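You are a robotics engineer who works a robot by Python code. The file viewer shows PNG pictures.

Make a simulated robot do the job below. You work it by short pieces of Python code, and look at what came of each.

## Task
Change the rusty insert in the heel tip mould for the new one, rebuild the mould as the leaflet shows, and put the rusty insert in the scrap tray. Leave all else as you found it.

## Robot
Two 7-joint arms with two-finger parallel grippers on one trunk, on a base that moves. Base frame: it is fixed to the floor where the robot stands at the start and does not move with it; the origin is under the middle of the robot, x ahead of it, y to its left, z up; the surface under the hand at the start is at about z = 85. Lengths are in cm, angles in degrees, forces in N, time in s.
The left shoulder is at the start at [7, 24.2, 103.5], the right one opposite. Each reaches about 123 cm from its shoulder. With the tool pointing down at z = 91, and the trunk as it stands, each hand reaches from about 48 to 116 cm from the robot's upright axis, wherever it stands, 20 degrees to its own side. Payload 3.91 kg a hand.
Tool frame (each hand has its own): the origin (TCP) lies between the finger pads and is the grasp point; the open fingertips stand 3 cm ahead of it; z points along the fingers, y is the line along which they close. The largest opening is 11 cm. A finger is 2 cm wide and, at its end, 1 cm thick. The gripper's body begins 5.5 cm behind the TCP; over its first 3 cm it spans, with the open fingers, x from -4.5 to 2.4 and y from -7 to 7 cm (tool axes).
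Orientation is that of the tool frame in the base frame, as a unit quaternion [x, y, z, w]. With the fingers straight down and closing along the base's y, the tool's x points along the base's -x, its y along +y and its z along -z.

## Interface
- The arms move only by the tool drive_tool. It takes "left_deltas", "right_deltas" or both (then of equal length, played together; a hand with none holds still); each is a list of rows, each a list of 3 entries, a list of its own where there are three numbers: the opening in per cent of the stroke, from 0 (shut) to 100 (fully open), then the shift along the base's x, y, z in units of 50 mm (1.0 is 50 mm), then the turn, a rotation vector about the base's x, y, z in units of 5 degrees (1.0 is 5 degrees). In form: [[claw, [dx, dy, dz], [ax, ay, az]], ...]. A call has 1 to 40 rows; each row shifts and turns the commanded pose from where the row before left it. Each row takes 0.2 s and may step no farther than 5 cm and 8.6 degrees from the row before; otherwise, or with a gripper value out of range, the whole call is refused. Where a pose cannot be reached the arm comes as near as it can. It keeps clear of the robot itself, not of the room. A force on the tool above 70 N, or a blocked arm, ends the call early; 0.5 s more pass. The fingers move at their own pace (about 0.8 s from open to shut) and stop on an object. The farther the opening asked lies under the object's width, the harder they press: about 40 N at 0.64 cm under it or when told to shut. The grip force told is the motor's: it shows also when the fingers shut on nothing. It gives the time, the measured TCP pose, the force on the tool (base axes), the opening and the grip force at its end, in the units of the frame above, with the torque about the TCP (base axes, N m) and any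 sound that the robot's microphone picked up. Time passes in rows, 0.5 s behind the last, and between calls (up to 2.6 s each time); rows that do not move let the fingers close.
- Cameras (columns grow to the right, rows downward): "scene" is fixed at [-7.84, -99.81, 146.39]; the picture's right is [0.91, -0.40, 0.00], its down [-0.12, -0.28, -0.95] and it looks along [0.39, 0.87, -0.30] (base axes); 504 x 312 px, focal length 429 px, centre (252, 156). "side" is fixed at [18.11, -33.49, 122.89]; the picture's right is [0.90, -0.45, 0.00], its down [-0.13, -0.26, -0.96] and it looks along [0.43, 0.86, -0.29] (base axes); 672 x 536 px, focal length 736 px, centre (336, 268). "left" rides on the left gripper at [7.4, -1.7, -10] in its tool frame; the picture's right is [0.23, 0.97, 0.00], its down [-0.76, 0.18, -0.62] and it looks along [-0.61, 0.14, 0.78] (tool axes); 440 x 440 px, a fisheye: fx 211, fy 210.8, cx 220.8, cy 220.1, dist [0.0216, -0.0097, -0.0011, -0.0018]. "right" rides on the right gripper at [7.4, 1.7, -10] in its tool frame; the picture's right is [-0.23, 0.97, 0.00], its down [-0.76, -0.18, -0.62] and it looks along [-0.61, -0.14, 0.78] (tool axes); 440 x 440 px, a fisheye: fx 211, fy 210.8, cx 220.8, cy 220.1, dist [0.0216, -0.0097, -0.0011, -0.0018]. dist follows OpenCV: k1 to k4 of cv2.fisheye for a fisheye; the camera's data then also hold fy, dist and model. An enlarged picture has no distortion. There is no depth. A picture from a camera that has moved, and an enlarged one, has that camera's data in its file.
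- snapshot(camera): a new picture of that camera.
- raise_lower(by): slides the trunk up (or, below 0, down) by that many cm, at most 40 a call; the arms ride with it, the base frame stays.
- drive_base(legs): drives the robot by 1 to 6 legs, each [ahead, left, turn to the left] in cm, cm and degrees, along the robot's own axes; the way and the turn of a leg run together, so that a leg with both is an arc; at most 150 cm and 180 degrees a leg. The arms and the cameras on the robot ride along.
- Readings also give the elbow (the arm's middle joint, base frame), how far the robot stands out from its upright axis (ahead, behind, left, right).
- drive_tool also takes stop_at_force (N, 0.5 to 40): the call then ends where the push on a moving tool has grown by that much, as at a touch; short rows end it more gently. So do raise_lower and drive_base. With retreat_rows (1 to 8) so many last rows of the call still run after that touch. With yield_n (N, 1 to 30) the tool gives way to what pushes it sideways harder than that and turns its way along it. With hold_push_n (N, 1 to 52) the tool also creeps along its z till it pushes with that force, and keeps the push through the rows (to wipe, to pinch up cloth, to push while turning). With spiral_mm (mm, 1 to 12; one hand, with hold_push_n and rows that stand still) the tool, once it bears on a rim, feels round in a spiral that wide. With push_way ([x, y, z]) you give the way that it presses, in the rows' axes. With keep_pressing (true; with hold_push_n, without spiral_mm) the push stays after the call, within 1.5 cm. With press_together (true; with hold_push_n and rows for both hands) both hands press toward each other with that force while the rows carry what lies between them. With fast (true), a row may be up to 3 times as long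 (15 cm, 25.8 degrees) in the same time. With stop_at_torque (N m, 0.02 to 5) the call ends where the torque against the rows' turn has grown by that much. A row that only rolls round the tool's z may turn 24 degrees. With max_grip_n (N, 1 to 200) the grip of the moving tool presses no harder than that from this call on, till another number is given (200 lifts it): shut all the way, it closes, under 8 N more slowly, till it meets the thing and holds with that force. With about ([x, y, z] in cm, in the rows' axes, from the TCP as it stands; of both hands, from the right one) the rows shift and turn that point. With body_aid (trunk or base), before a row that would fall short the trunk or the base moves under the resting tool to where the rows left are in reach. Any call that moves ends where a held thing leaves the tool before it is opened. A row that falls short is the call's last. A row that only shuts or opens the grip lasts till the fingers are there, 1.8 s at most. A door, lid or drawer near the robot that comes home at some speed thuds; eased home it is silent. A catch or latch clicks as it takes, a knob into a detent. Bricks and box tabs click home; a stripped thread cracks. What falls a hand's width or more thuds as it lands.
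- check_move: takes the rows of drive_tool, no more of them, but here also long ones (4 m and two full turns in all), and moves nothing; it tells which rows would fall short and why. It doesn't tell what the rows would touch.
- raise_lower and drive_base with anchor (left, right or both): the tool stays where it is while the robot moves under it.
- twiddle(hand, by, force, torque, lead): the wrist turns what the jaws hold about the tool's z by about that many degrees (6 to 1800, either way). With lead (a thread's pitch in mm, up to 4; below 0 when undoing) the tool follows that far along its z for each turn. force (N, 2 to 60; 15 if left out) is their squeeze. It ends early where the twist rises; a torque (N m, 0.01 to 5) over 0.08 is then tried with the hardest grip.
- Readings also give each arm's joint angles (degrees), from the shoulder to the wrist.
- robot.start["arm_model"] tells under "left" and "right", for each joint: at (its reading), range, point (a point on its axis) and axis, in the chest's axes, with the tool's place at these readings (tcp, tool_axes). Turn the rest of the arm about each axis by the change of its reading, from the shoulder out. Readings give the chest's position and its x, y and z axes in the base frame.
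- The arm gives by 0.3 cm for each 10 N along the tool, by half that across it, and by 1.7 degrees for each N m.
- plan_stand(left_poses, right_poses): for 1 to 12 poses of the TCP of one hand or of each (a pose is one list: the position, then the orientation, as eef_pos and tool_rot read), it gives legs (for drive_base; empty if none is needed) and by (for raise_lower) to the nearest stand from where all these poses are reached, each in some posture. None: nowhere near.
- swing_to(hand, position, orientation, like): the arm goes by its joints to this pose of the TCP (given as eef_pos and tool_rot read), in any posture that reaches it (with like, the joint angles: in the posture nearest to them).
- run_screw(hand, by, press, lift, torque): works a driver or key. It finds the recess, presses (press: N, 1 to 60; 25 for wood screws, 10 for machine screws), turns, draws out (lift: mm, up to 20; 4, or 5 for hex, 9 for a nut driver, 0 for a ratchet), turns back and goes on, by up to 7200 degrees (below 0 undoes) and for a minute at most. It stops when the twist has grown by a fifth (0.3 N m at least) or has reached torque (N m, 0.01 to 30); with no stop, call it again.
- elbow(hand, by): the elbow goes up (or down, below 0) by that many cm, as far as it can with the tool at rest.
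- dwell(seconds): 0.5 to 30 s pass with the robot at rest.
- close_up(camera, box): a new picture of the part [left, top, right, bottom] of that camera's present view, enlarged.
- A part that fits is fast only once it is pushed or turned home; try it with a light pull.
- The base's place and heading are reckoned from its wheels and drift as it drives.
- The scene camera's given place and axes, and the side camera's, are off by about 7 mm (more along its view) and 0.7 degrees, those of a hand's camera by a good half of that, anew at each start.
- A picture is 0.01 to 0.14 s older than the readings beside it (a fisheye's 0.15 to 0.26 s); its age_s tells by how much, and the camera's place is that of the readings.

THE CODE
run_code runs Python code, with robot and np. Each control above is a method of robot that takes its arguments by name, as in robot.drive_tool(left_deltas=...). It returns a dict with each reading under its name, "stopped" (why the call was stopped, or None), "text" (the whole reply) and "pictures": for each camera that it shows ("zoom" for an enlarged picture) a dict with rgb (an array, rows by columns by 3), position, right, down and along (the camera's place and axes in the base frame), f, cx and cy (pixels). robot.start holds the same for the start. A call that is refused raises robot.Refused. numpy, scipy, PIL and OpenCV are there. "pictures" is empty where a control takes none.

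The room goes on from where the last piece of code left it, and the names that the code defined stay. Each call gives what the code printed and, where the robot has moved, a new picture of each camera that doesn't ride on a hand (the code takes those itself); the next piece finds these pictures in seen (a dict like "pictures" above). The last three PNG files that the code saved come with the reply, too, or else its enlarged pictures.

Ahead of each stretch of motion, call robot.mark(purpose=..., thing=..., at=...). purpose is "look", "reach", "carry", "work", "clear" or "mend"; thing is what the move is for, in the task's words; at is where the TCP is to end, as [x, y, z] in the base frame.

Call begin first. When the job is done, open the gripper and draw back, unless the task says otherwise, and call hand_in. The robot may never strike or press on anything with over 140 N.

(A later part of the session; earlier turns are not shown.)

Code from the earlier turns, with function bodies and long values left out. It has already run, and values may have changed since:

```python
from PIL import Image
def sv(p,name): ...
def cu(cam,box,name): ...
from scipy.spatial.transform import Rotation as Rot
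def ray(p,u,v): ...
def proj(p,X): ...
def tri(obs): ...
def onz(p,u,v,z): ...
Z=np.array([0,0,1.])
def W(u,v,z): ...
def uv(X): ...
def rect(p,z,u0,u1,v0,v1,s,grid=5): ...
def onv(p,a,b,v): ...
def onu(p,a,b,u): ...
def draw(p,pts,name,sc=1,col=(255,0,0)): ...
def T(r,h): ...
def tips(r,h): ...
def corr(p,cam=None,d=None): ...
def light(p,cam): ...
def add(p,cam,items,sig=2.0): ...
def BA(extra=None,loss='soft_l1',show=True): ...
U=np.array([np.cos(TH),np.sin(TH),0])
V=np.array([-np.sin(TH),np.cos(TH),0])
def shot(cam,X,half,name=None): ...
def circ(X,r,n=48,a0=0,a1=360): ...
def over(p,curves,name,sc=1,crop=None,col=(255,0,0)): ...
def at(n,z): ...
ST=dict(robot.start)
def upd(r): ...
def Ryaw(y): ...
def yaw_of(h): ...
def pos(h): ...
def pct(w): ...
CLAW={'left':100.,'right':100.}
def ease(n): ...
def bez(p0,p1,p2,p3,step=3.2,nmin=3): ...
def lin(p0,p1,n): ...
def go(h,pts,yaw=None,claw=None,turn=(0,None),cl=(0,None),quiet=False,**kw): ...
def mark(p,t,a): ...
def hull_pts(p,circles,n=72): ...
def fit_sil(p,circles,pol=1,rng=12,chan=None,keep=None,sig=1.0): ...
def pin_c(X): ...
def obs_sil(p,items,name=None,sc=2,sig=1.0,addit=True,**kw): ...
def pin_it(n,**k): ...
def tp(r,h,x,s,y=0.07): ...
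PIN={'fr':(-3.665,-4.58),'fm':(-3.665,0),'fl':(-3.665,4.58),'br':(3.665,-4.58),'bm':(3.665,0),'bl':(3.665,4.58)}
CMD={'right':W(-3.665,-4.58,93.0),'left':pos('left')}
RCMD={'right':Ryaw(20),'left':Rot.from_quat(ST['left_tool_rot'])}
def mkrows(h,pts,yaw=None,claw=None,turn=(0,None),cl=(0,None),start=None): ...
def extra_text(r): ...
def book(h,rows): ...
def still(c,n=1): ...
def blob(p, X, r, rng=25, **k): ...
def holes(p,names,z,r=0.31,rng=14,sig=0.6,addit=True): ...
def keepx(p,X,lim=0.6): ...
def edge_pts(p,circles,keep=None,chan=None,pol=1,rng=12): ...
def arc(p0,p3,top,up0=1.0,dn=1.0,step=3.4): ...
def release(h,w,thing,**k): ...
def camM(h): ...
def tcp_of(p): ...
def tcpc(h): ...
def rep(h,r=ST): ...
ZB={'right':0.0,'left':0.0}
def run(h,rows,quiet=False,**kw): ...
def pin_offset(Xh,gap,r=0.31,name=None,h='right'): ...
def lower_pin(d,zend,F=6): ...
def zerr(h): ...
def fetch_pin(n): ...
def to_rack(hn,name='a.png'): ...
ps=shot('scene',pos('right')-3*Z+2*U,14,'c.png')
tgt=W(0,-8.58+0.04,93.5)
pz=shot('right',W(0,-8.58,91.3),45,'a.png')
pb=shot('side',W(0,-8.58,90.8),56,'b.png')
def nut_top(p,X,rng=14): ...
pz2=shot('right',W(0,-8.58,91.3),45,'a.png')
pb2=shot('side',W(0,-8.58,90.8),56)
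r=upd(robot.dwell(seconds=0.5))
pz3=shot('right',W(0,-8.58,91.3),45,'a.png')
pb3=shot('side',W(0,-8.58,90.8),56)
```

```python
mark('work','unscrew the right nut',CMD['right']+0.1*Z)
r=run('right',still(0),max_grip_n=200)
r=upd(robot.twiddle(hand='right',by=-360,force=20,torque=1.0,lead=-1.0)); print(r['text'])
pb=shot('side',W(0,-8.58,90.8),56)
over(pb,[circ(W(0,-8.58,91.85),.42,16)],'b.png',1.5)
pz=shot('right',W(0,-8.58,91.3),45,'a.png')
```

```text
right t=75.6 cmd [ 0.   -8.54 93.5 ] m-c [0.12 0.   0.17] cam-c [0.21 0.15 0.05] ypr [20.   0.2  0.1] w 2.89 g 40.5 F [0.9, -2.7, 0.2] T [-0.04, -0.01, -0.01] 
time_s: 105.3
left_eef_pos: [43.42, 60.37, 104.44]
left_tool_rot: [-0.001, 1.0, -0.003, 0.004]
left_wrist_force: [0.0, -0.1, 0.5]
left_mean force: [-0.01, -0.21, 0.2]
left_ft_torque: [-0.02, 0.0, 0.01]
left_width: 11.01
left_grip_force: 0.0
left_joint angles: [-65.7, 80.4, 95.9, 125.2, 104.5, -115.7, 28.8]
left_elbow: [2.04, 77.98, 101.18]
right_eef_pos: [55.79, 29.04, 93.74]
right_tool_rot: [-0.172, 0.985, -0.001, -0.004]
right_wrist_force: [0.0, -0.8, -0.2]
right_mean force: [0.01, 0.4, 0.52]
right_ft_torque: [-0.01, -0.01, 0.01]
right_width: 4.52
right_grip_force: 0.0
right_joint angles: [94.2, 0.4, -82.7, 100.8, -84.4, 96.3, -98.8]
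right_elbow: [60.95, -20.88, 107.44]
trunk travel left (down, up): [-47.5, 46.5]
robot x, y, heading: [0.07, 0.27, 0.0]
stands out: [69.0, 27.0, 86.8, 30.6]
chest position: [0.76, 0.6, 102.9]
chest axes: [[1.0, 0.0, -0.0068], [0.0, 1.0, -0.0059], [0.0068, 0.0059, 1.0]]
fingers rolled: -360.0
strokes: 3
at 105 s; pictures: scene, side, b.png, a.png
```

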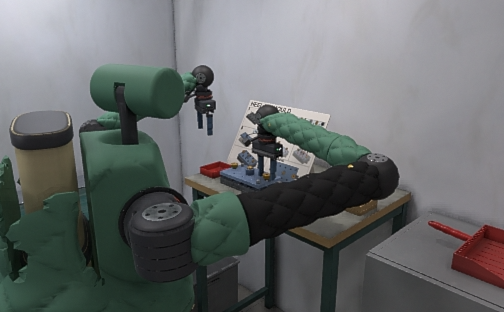

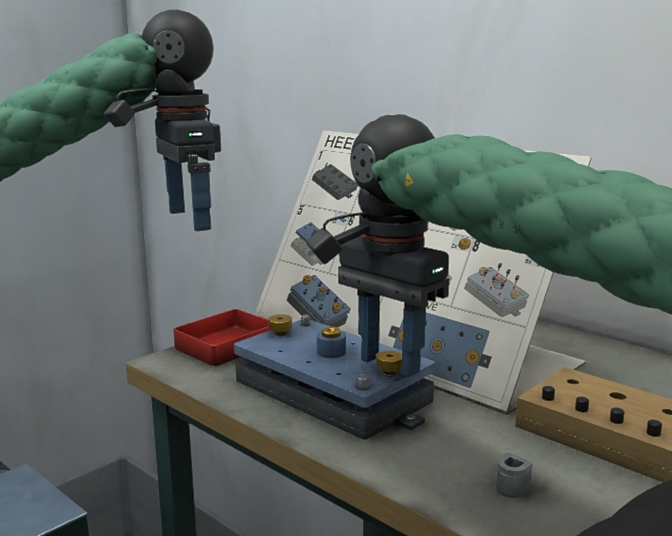

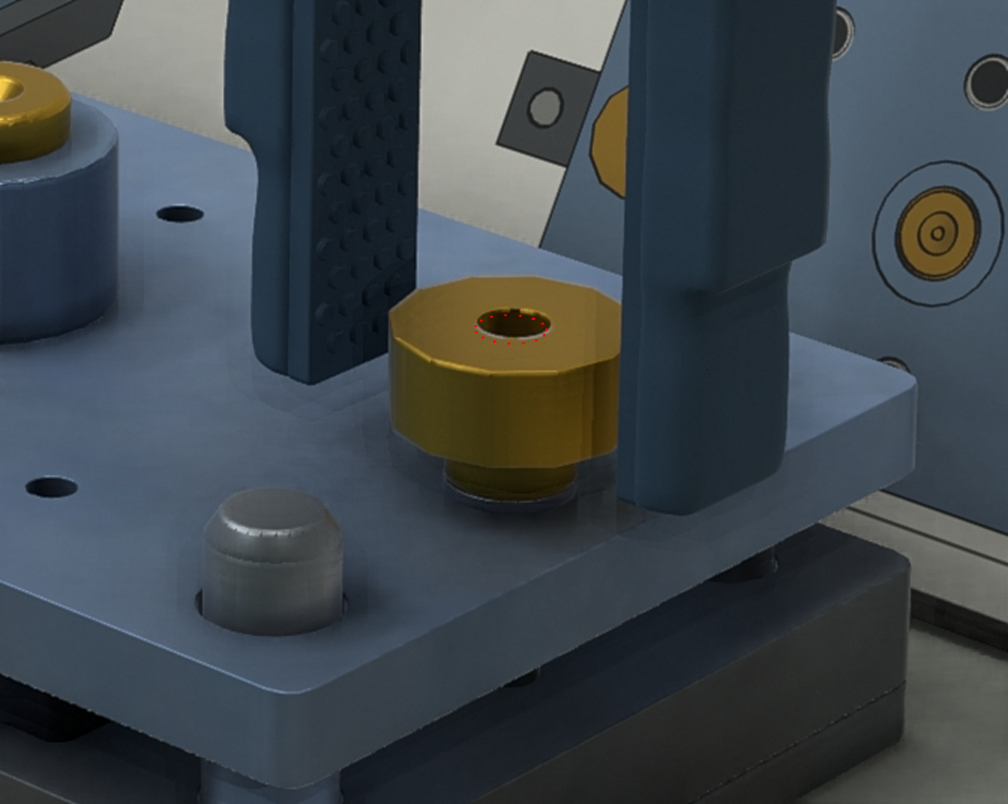

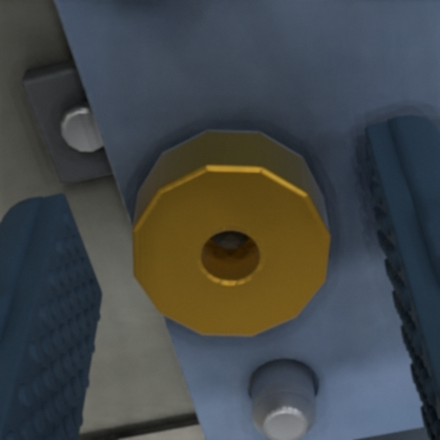

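```python
CLAW['right']=pct(4.52)
mark('work','unscrew the right nut',CMD['right']+0.7*Z)
r=upd(robot.twiddle(hand='right',by=-1800,force=20,lead=-1.0)); rep('right',r); extra_text(r)
pb=shot('side',W(0,-8.58,90.8),56)
over(pb,[circ(W(0,-8.58,91.85),.42,16)],'b.png',1.5)
pz=shot('right',W(0,-8.58,91.6),45,'a.png')
```

```text
right t=175.4 cmd [ 0.   -8.54 93.5 ] m-c [0.17 0.03 0.55] cam-c [ 0.23 -0.06  0.45] ypr [70.   1.3 -0.5] w 4.52 g 0.0 F [0.6, -0.4, 0.1] T [0.03, -0.02, 0.04] 
  >> fingers rolled: -950.0 | strokes: 6
at 175 s; pictures: scene, side, b.png, a.png
```

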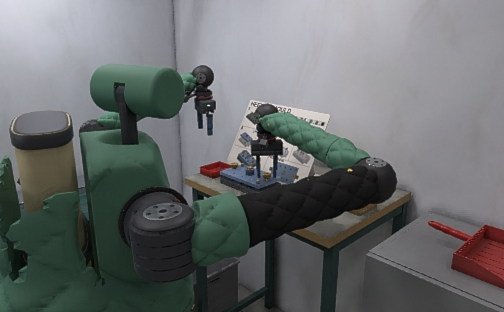

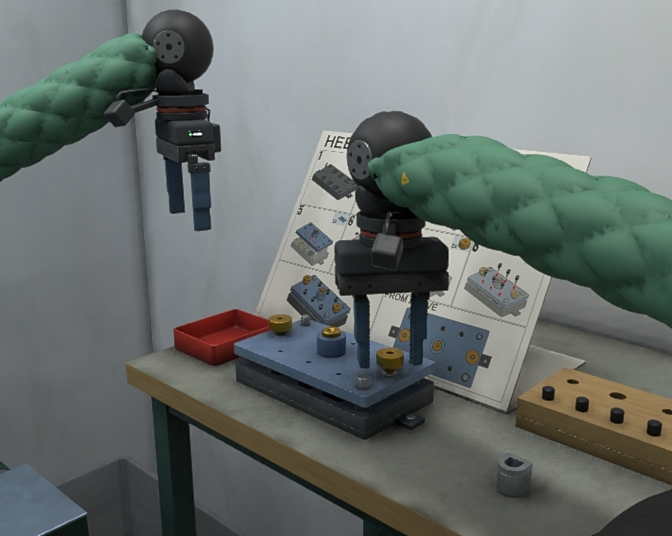

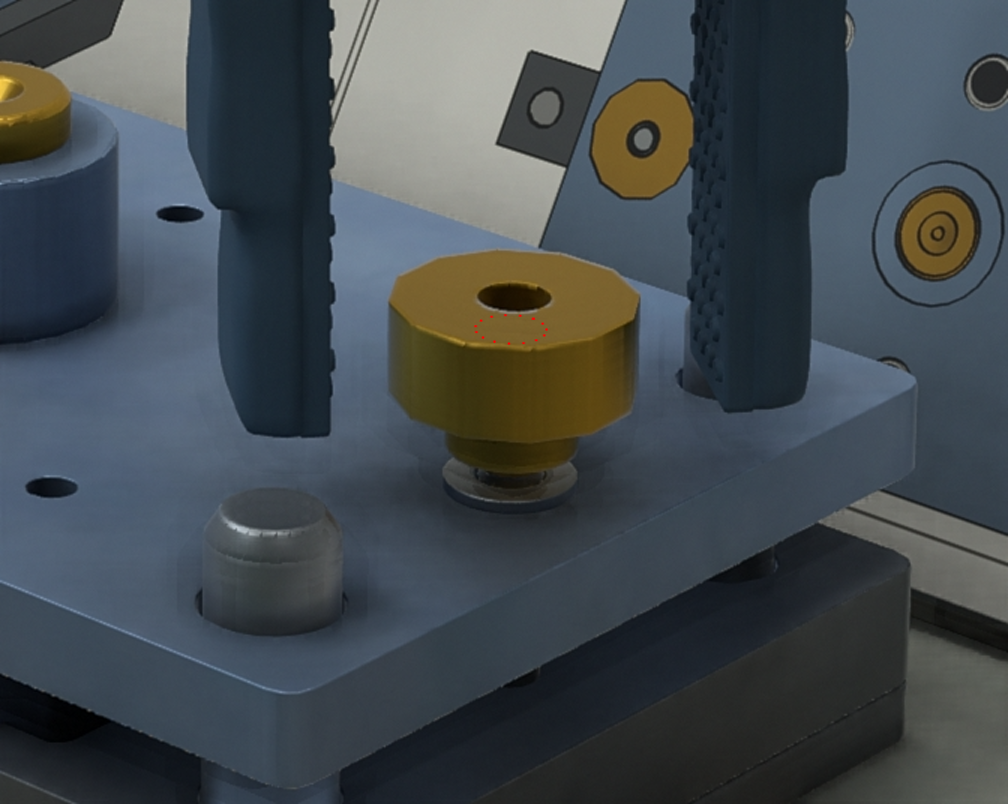

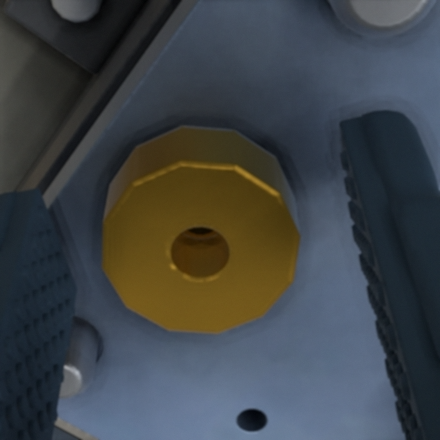

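```python
print(ST['right_tool_rot'],yaw_of('right'),ST['right_joint angles'])
r=upd(robot.twiddle(hand='right',by=-1800,force=20,lead=-1.25)); rep('right',r); extra_text(r)
pb=shot('side',W(0,-8.58,90.8),56)
over(pb,[circ(W(0,-8.58,91.85),.42,16)],'b.png',1.5)
pz=shot('right',W(0,-8.58,91.9),45,'a.png')
```

```text
[-0.573, 0.819, -0.009, -0.006] [69.951  1.155 -0.451] [92.7, -0.3, -81.0, 100.5, -86.0, 99.4, -148.7]
right t=205.7 cmd [ 0.   -8.54 93.5 ] m-c [0.21 0.17 1.21] cam-c [0.33 0.26 1.17] ypr [70.1  0.8 -0.7] w 2.92 g 18.9 F [0.7, -0.3, -0.2] T [-0.02, -0.02, -0.02] STOP: it has come off its thread and is still held
  >> fingers rolled: -360.0 | strokes: 3 | stopped: it has come off its thread and is still held
at 206 s; pictures: scene, side, b.png, a.png
```

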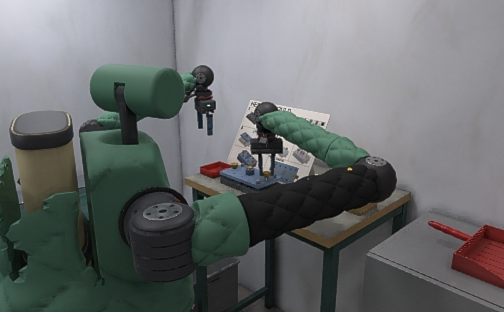

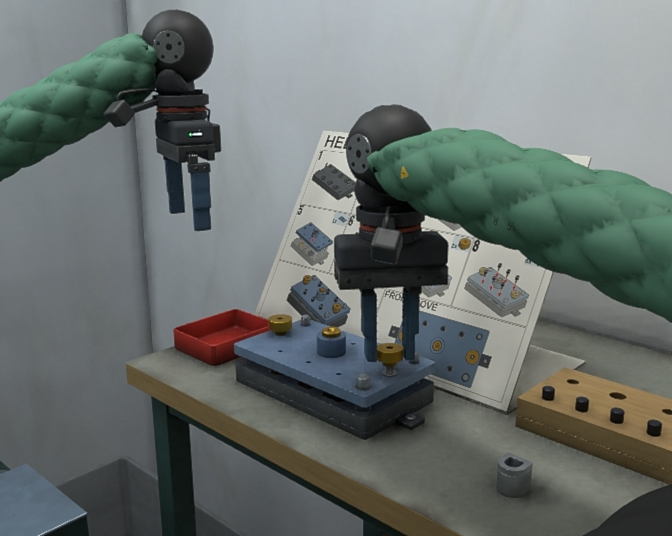

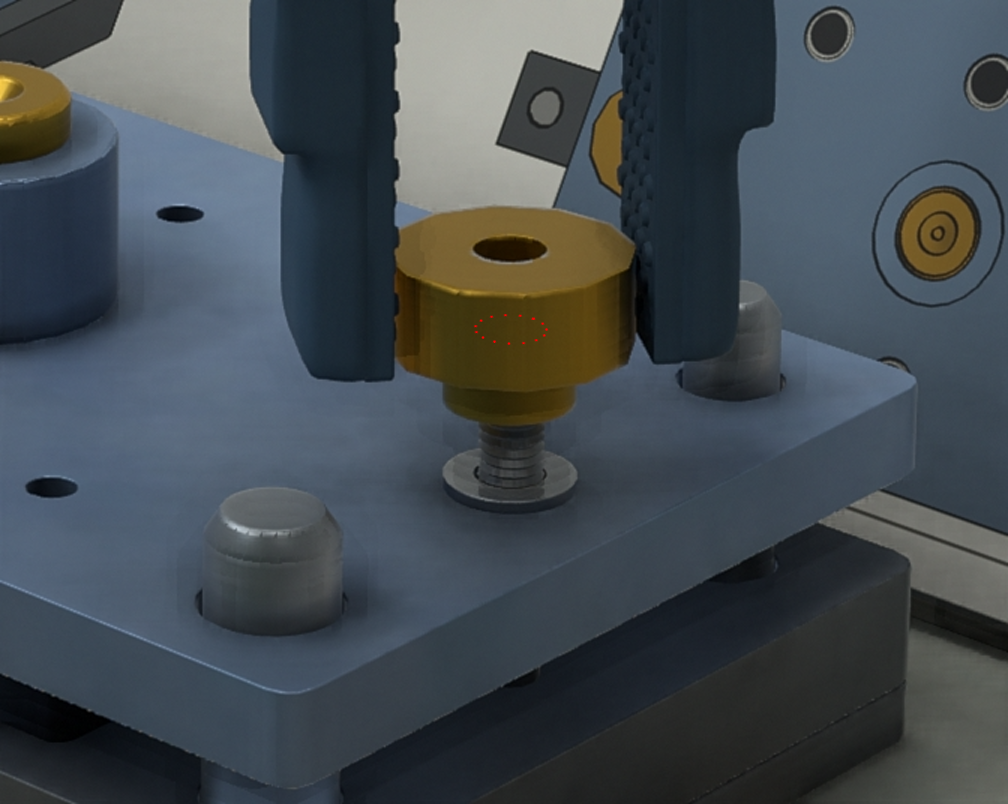

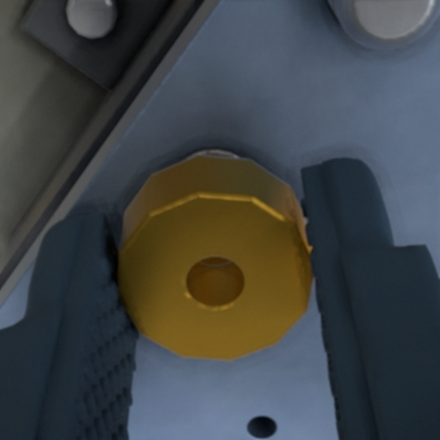

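```python
def resync(h,bias=(0.1,0.03,0.1)):
    t,R=tcpc(h); m=0.5*(pos(h)+t-0.1*U); CMD[h]=m-bias[0]*U-bias[1]*V-bias[2]*Z
    RCMD[h]=Rot.from_quat([R.as_quat(),ST[h+'_tool_rot']]).mean()
resync('right'); CLAW['right']=0.
NUTR=(2.0,-17.5)
tgt=W(*NUTR,89.5)
mark('carry','right nut to the bench',W(*NUTR,88.65))
go('right',arc(CMD['right'],tgt,97.0,up0=1.2,dn=1.5,step=2.6),yaw=20,turn=(2,-2),max_grip_n=20)
ZB['right']=0.05
r=go('right',[CMD['right']-k*Z for k in(.3,.6,.85,1.1,1.3)],stop_at_force=4)
pb=shot('side',W(*NUTR,86),56,'a.png')
pc=shot('side',W(0,-8.58,90.3),56,'b.png')
```

```text
right t=208.3 cmd [  2.  -17.5  89.5] m-c [ 0.1  -0.22  0.03] cam-c [ 0.2  -0.18  0.04] ypr [20.  -0.1  0.1] w 2.92 g 18.9 F [-0.6, -0.6, -1.5] T [-0.01, -0.02, -0.01] 
right t=209.9 cmd [  2.    -17.5    88.709] m-c [ 0.19 -0.04  0.06] cam-c [ 0.28 -0.07  0.04] ypr [19.9 -0.1  0. ] w 2.92 g 18.7 F [0.0, -0.1, -0.6] T [0.02, 0.03, -0.01] STOP: stopped in row 5 (right hand): the force on the tool changed by as much as was asked; the commanded pose now lies on the row's line, as far along as the tool got
at 210 s; pictures: scene, side, a.png, b.png
```

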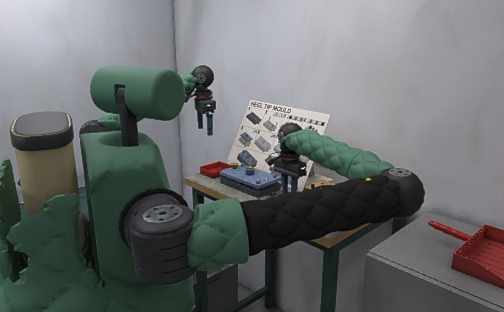

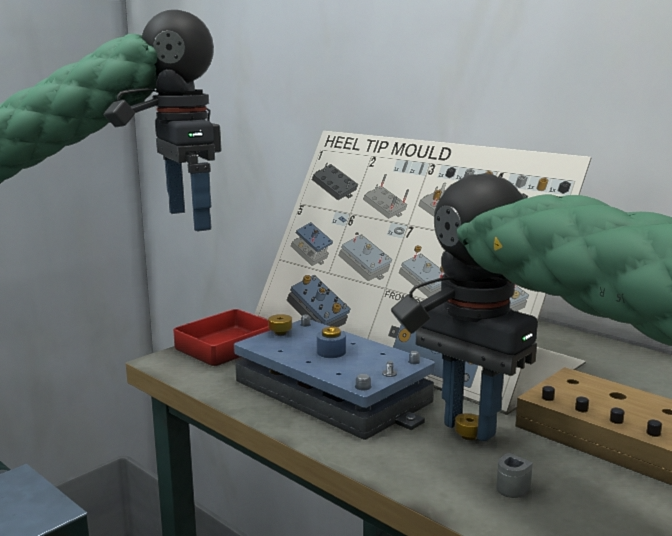

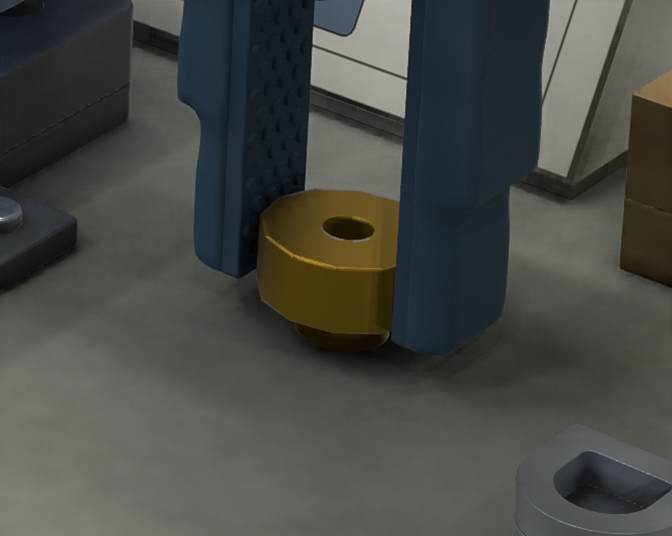

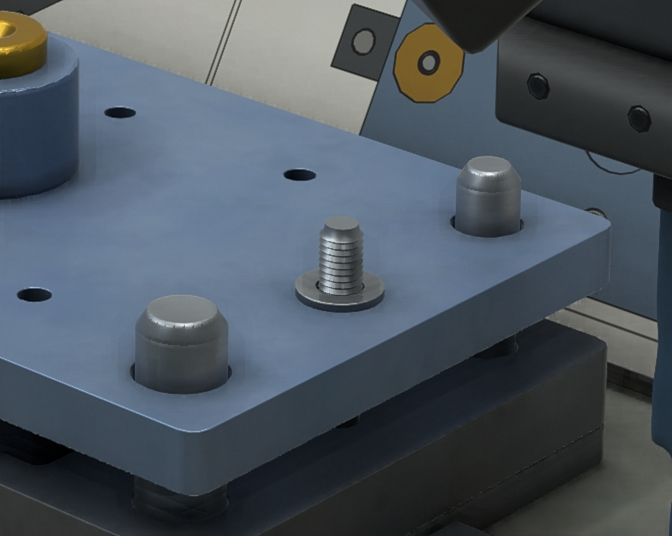

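```python
def settle(h,s=0.6):
    r=upd(robot.dwell(seconds=s)); return r
CMD['right']=W(2.03,-17.56,88.70)
release('right',4.0,'right nut')
tgt=W(-0.02,-8.56,93.15)
mark('reach','right washer',tgt-0.35*Z)
go('right',arc(CMD['right'],tgt,96.3,up0=2.2,dn=1.8,step=2.6),yaw=20,claw=pct(2.5),cl=(2,6))
settle('right')
pb=shot('side',W(0,-8.58,90.3),56)
over(pb,[tp({'right_eef_pos':CMD['right'],'right_tool_rot':RCMD['right'].as_quat(),'right_width':ST['right_width']},'right',x,s)[None] for x in np.linspace(-1,1,9) for s in(-1,1)]+[circ(W(0,-8.58,89.97),.8,24)],'b.png',1.5)
pz=shot('right',W(0,-8.58,90.3),37)
t,R=tcp_of(pz)
over(pz,[circ(np.r_[(t-0.1*U-0.06*V)[:2],t[2]-(93.2-89.97)],.8,24)],'a.png',2)
ps=shot('side',W(*NUTR,86),56,'c.png')
```

```text
right t=213.0 cmd [-0.02 -8.56 93.15] m-c [ 0.1   0.11 -0.03] cam-c [ 0.17  0.08 -0.05] ypr [20.   0.1  0. ] w 2.49 g 0.0 F [0.1, 0.0, 1.1] T [0.04, -0.01, 0.03]
at 214 s; pictures: scene, side, b.png, a.png, c.png
```

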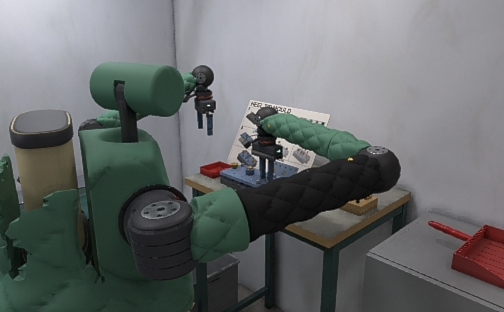

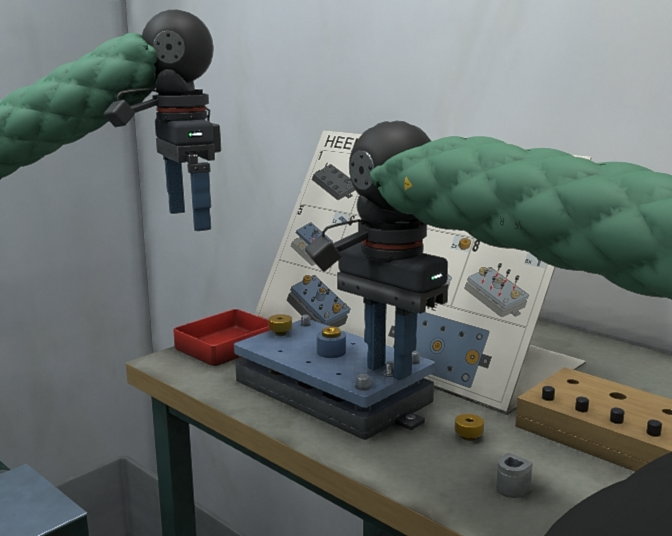

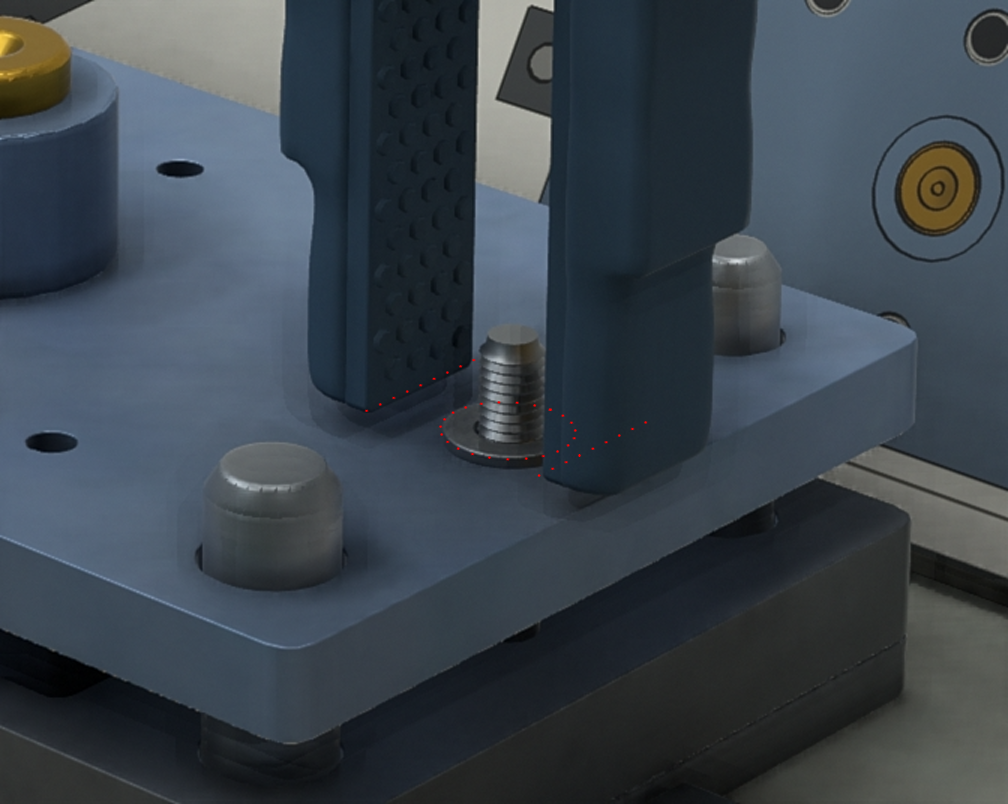

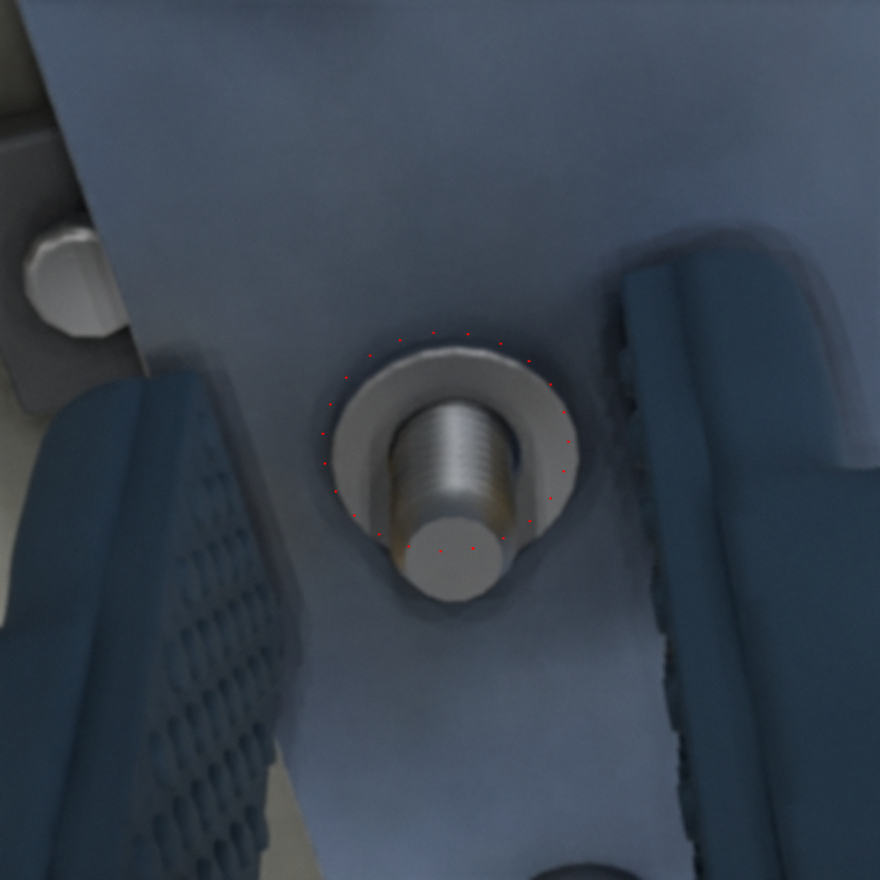

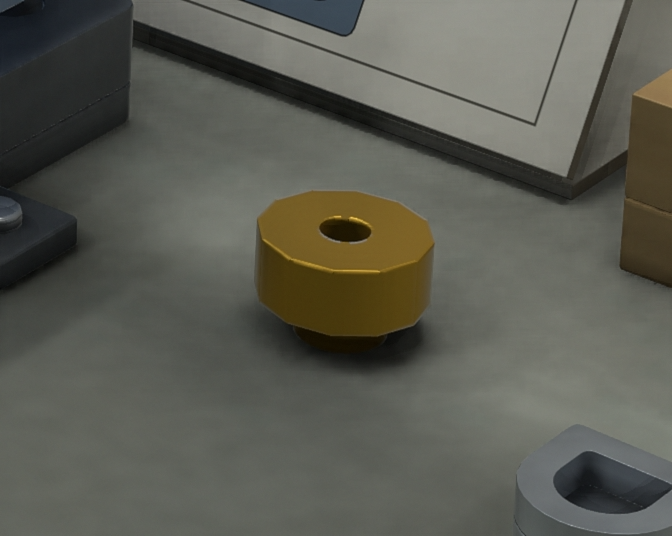

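```python
ZB['right']=0.0
c=CLAW['right']
rows=[[c,[0,0.04/5,-0.2/5],[0,0,0]]]+still(c,3)+still(0,1)
r=run('right',rows,hold_push_n=3,max_grip_n=12)
print(ST.get('right_mean force'))
pb=shot('side',W(0,-8.58,90.3),56,'b.png')
pz=shot('right',W(0,-8.58,90.3),37,'a.png')
```

```text
right t=215.8 cmd [-0.006 -8.522 92.95 ] m-c [ 0.03  0.04 -0.13] cam-c [ 0.21  0.05 -0.15] ypr [20.   0.1 -0.1] w 1.39 g 11.6 F [0.6, -1.0, 2.3] T [-0.03, -0.02, 0.02] 
[-0.03, -1.14, 2.63]
at 216 s; pictures: scene, side, b.png, a.png
```

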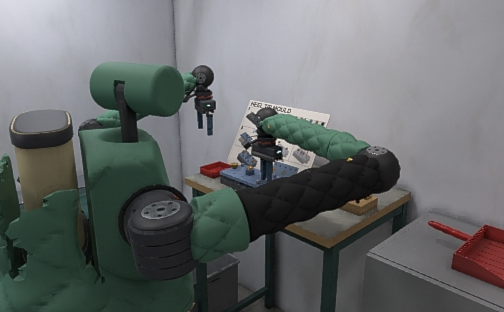

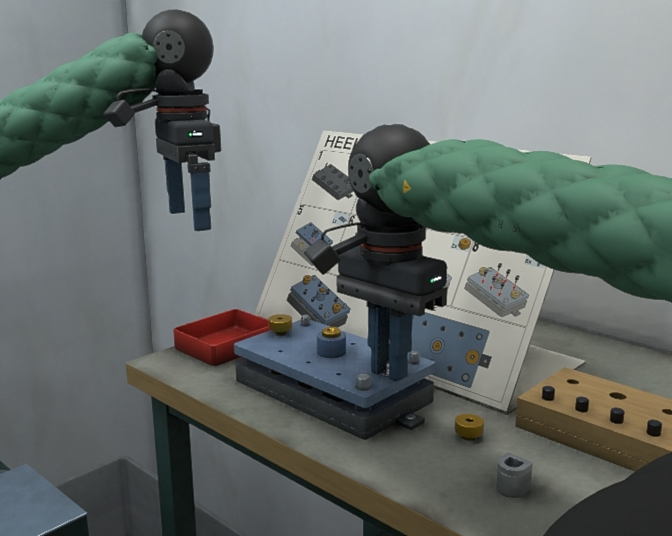

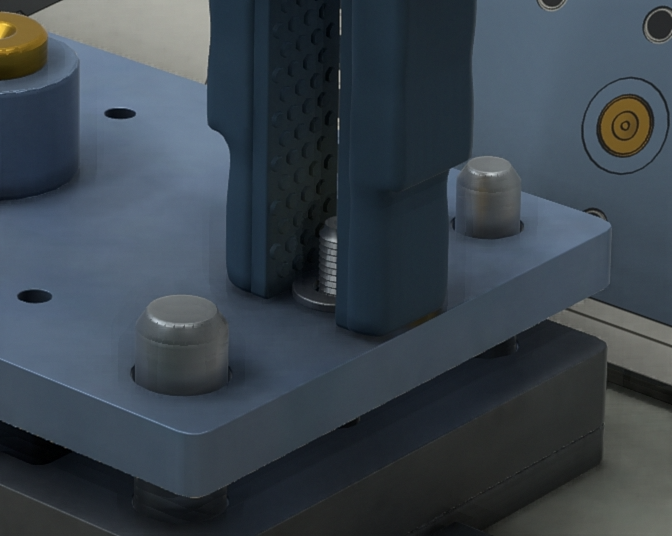

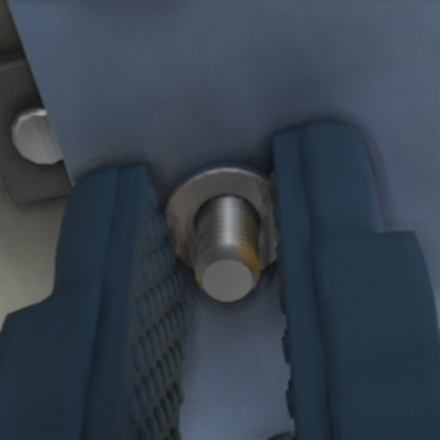

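```python
CMD['right']=W(-0.006,-8.522,92.74)
WASR=(-4.0,-17.5)
mark('carry','right washer to the bench',W(*WASR,88.05))
c=CMD['right']-0.02*V
go('right',[c+k*Z for k in(.15,.4,.8,1.3,1.9,2.4,2.8)])
pb=shot('side',W(0,-8.58,91),56,'b.png')
pz=shot('right',pos('right')-3*Z,37,'a.png')
```

```text
right t=217.5 cmd [-0.006 -8.542 95.54 ] m-c [ 0.2   0.05 -0.05] cam-c [ 0.31  0.12 -0.09] ypr [20.   0.2 -0.1] w 1.39 g 11.7 F [0.9, 0.4, -0.1] T [-0.01, 0.04, 0.0]
at 218 s; pictures: scene, side, b.png, a.png
```

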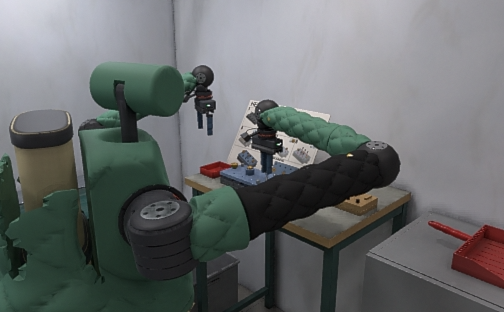

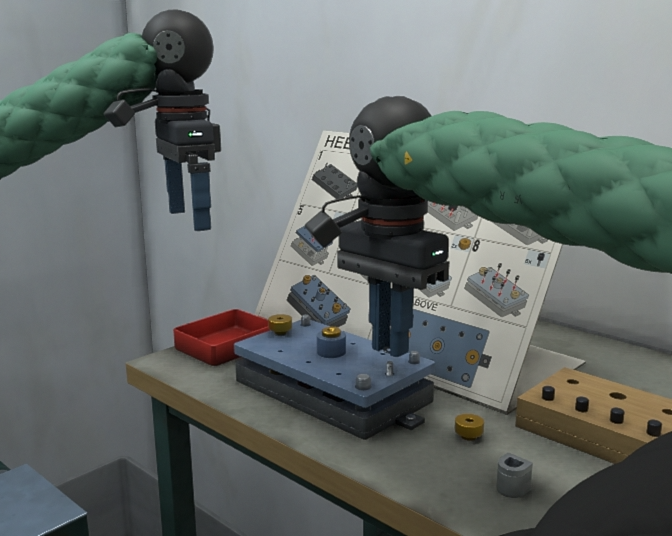

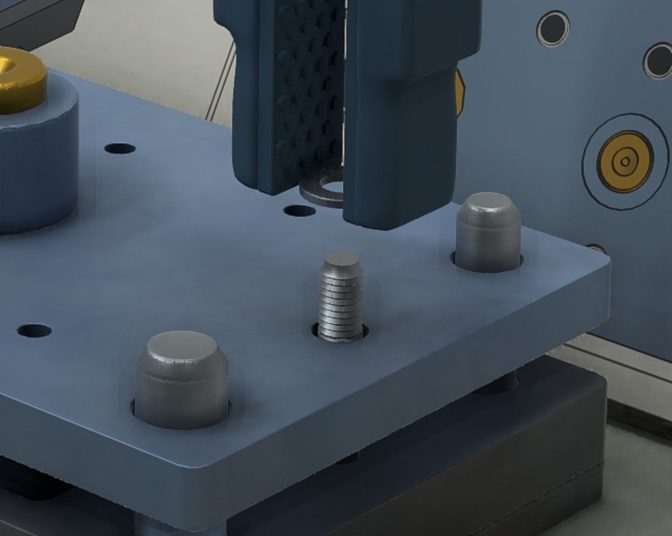

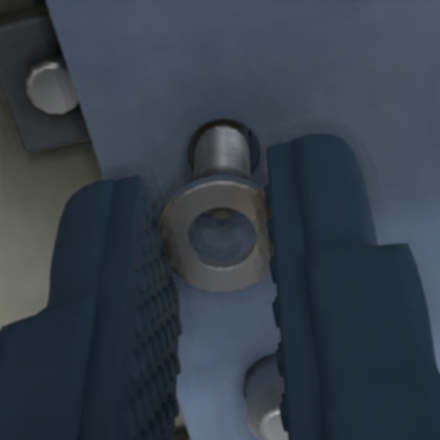

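```python
P_wash=pz
tgt=W(*WASR,88.7)
go('right',arc(CMD['right'],tgt,96.0,up0=0,dn=2.0,step=2.4),yaw=20)
ZB['right']=0.03
r=go('right',[CMD['right']-k*Z for k in(.25,.45,.6,.75,.9)],stop_at_force=2.5)
WASR_C=CMD['right'].copy()
release('right',2.5,'right washer')
pb=shot('side',W(*WASR,85.5),56,'b.png')
pz=shot('right',pos('right')-3*Z,37,'a.png')
r=robot.check_move(right_deltas=mkrows('right',[W(0,8.58,96),W(0,8.58,92.7)])); print(r['text'])
L1=corr(robot.snapshot(camera='left')['pictures']['left'],'left')
Image.fromarray(rect(L1,85.05,-16,14,0,32,20,2)).save('c.png')
```

```text
right t=219.6 cmd [ -4.  -17.5  88.7] m-c [0.03 0.02 0.01] cam-c [ 0.17  0.06 -0.1 ] ypr [19.9  0.  -0.1] w 1.39 g 11.3 F [-0.4, -0.4, 0.3] T [-0.02, -0.01, -0.02] 
right t=221.3 cmd [ -4.    -17.5    87.899] m-c [ 0.12 -0.05  0.12] cam-c [ 0.21  0.07 -0.06] ypr [20.1  0.1 -0.1] w 1.39 g 11.5 F [-1.7, 0.0, 1.1] T [0.04, 0.05, 0.02] STOP: stopped in row 5 (right hand): the force on the tool changed by as much as was asked; the commanded pose now lies on the row's line, as far along as the tool got
every row is in reach
at 222 s; pictures: scene, side, b.png, a.png, c.png
```

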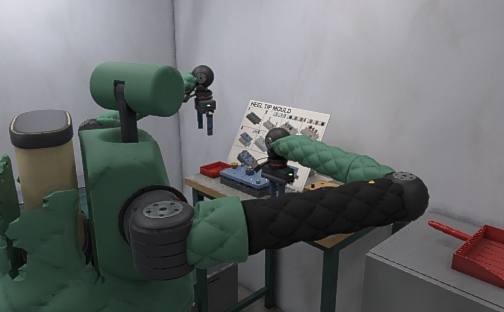

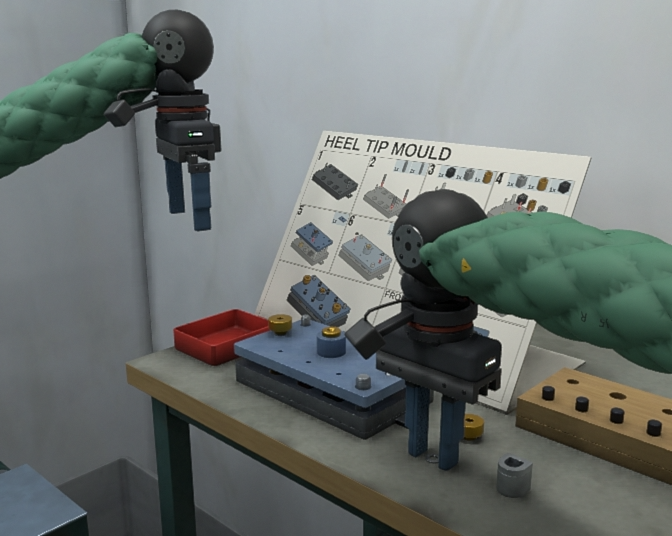

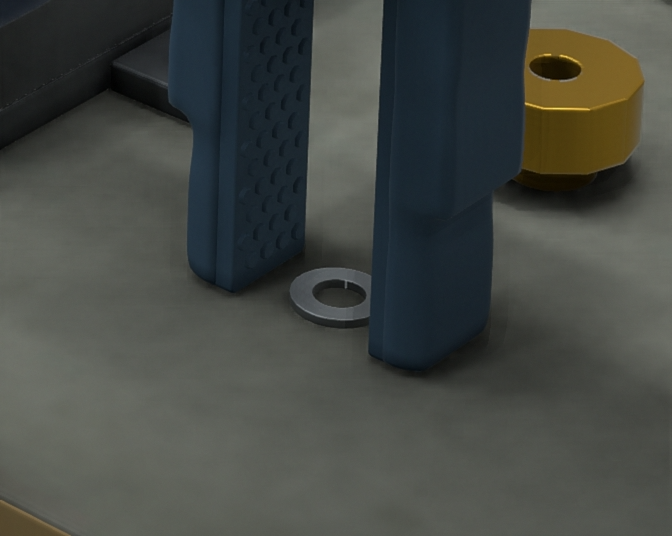

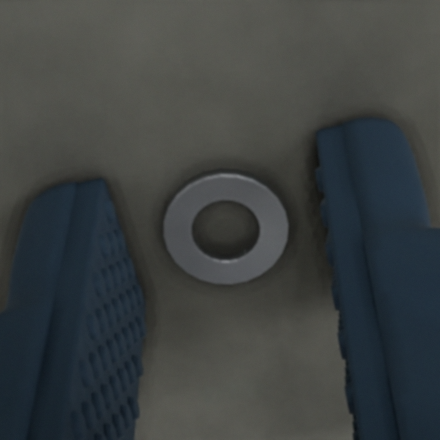

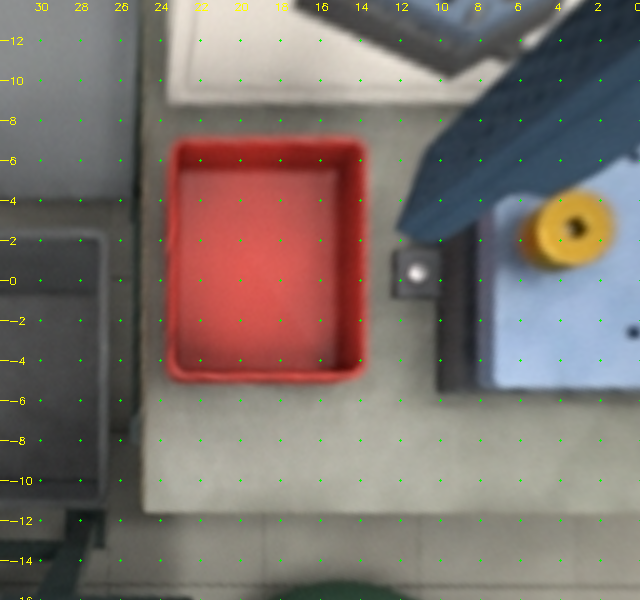

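```python
CMD['right']=W(-4,-17.5,87.93)
tgt=W(-3.7,-22.5,96.0); mark('clear','right washer',tgt); p0=CMD['right']
go('right',bez(p0,p0+4*Z,tgt-2*Z+2*V,tgt,2.6),claw=pct(3.6),cl=(2,None))
resync('left',(0,0,0))
tgt=W(0,8.58,95.8); mark('reach','left nut',W(0,8.58,93.6)); p0=CMD['left']
go('left',bez(p0,p0+(tgt-p0)*[.4,.4,.1],tgt+4*Z,tgt,2.8),yaw=20,claw=pct(4.2),turn=(0,-2),cl=(0,-2))
settle('left'); rep('left'); print(ST['left_joint angles'],ST['left_elbow'])
pl=shot('left',W(0,7,91),70)
cv=[circ(W(*PIN[n],89.81),.32,12) for n in PIN]+[circ(W(0,8.58,91.85),.42,12),circ(W(4.25,8.55,90.93),.4,12),circ(W(0,0,92.5),1.0,16)]
over(pl,cv+[tp(ST,'left',x,s)[None] for x in np.linspace(-1,1,9) for s in(-1,1)],'a.png',2)
pb=shot('side',W(0,8.58,91.5),56)
over(pb,cv+[tp(ST,'left',x,s)[None] for x in np.linspace(-1,1,9) for s in(-1,1)],'b.png',1.5)
```

```text
right t=223.2 cmd [ -3.7 -22.5  96. ] m-c [0.03 0.02 0.06] cam-c [0.26 0.1  0.04] ypr [20.1 -0.   0.2] w 3.66 g 0.0 F [-0.4, 0.9, -1.0] T [0.03, -0.01, -0.01] 
left t=226.4 cmd [-0.    8.58 95.8 ] m-c [0.01 0.04 0.21] cam-c [-0.    0.04  0.26] ypr [19.9  0.2  0.1] w 4.15 g 0.1 F [-0.2, -0.1, 0.2] T [-0.01, 0.01, 0.03] 
left t=227.0 cmd [-0.    8.58 95.8 ] m-c [ 0.06 -0.    0.32] cam-c [-0.06 -0.05  0.34] ypr [19.7  0.1  0.1] w 4.15 g 0.1 F [0.1, -0.5, -0.2] T [-0.04, 0.01, -0.04] 
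[-54.1, 92.9, 69.0, 133.5, 101.2, -99.6, 66.8] [12.86, 78.09, 106.74]
at 227 s; pictures: scene, side, a.png, b.png
```

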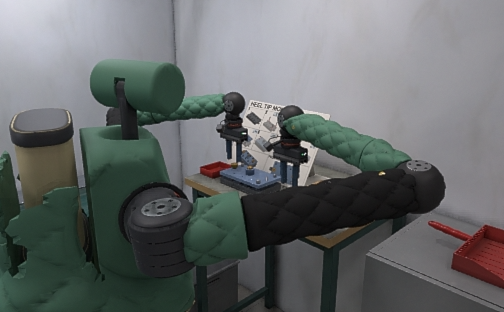

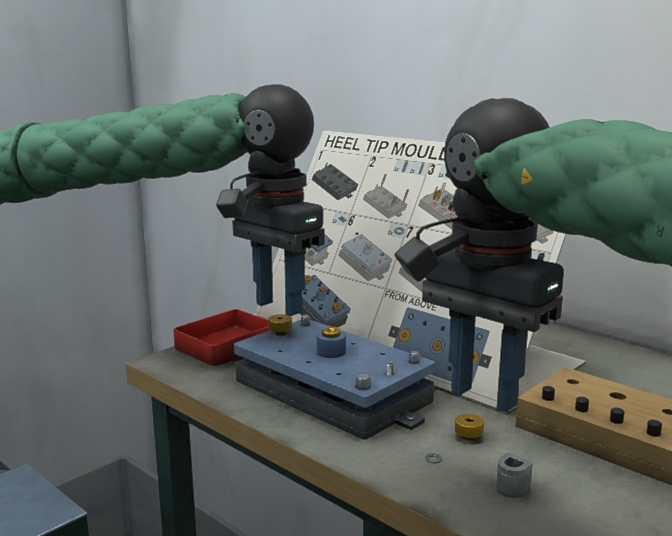

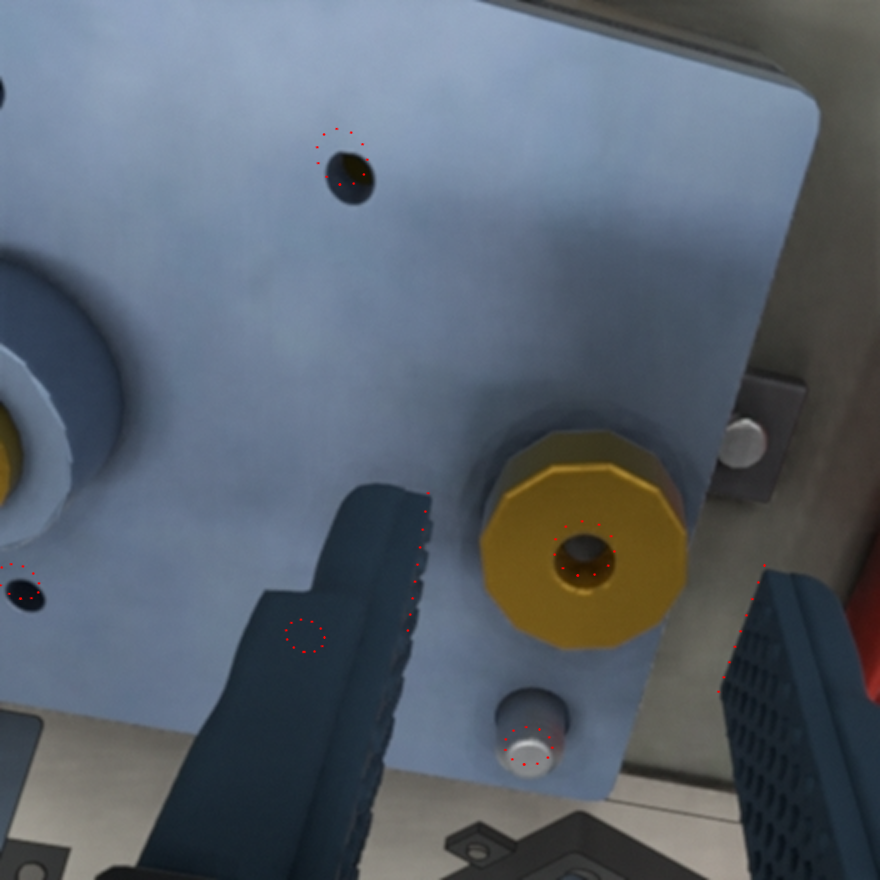

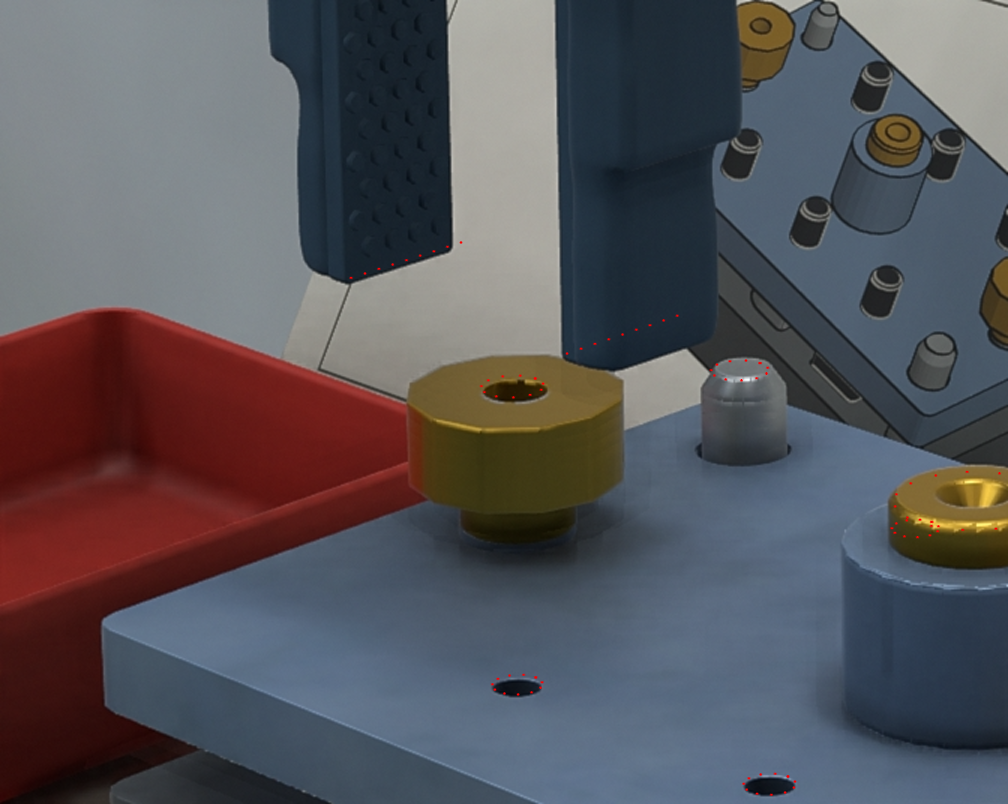

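```python
q,rms,fr=nut_top(pl,W(0.2,8.62,91.85)); t,R=tcp_of(pl)
for dz in(0,0.08): print(q,rms,fr,'nut - fingers',uv(onz(pl,*q,91.85+dz))-uv(pos('left')),'nut - camtcp',uv(onz(pl,*q,91.85+dz))-uv(t))
# side view: finger corners
for px,x,s in (((348,283),1,1),((452,251),-1,1),((563,356),1,-1)):
    X=tp(ST,'left',x*0.95,s); o,dd=ray(pb,px[0]/1.5,px[1]/1.5); e=(o+dd*((X-o)@dd))-X; print(np.array([e@U,e@V,e[2]]))
```

```text
[291.889 280.429] 0.06650946661407307 1.0 nut - fingers [ 0.134  0.054 -4.27 ] nut - camtcp [ 0.246  0.101 -4.294]
[291.889 280.429] 0.06650946661407307 1.0 nut - fingers [ 0.092  0.046 -4.19 ] nut - camtcp [ 0.204  0.092 -4.214]
[-0.074  0.024 -0.083]
[-0.084  0.025 -0.107]
[-0.072  0.042 -0.049]
at 227 s; pictures: none, as the robot has not moved
```

```python
ZB['left']=0.24
tgt=W(0.12,8.60,93.35); p0=CMD['left']; mid=np.r_[tgt[:2],95.0]
go('left',[mid]+lin(mid,tgt,3),yaw=20)
mark('work','unscrew the left nut',tgt+1.1*Z)
r=run('left',still(0),max_grip_n=200)
for i in range(3):
    kw=dict(torque=1.0) if i==0 else {}
    r=upd(robot.twiddle(hand='left',by=-1800,force=20,lead=-1.25,**kw)); rep('left',r); extra_text(r)
    if r.get('stopped'): break
pb=shot('side',W(0,8.58,91),56)
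over(pb,[circ(W(0,8.58,91.85),.42,16)],'b.png',1.5)
pz=shot('left',W(0,8.58,92.5),45,'a.png')
```

```text
left t=228.1 cmd [ 0.12  8.6  93.35] m-c [ 0.02 -0.01  0.18] cam-c [ 0.04 -0.06  0.28] ypr [19.7  0.2  0.1] w 4.15 g 0.0 F [-0.1, -0.5, 0.8] T [-0.01, 0.02, 0.02] 
left t=229.1 cmd [ 0.12  8.6  93.35] m-c [-0.03  0.04  0.27] cam-c [-0.12 -0.06  0.33] ypr [19.8  0.3  0. ] w 2.9 g 40.7 F [-2.8, -0.6, 1.9] T [-0.01, -0.02, 0.02] 
left t=299.1 cmd [ 0.12  8.6  93.35] m-c [0.03 0.17 0.77] cam-c [-0.11  0.17  0.68] ypr [100.1   0.8  -0. ] w 4.54 g 0.1 F [-1.2, -0.5, -1.0] T [0.0, -0.03, -0.01] 
  >> fingers rolled: -980.0 | strokes: 6
left t=340.6 cmd [ 0.12  8.6  93.35] m-c [0.01 0.08 1.19] cam-c [-0.07  0.07  1.34] ypr [130.3   0.4  -0.3] w 2.94 g 18.9 F [-0.3, 0.2, -0.7] T [0.0, 0.02, 0.01] STOP: it has come off its thread and is still held
  >> fingers rolled: -570.0 | strokes: 4 | stopped: it has come off its thread and is still held
at 341 s; pictures: scene, side, b.png, a.png
```

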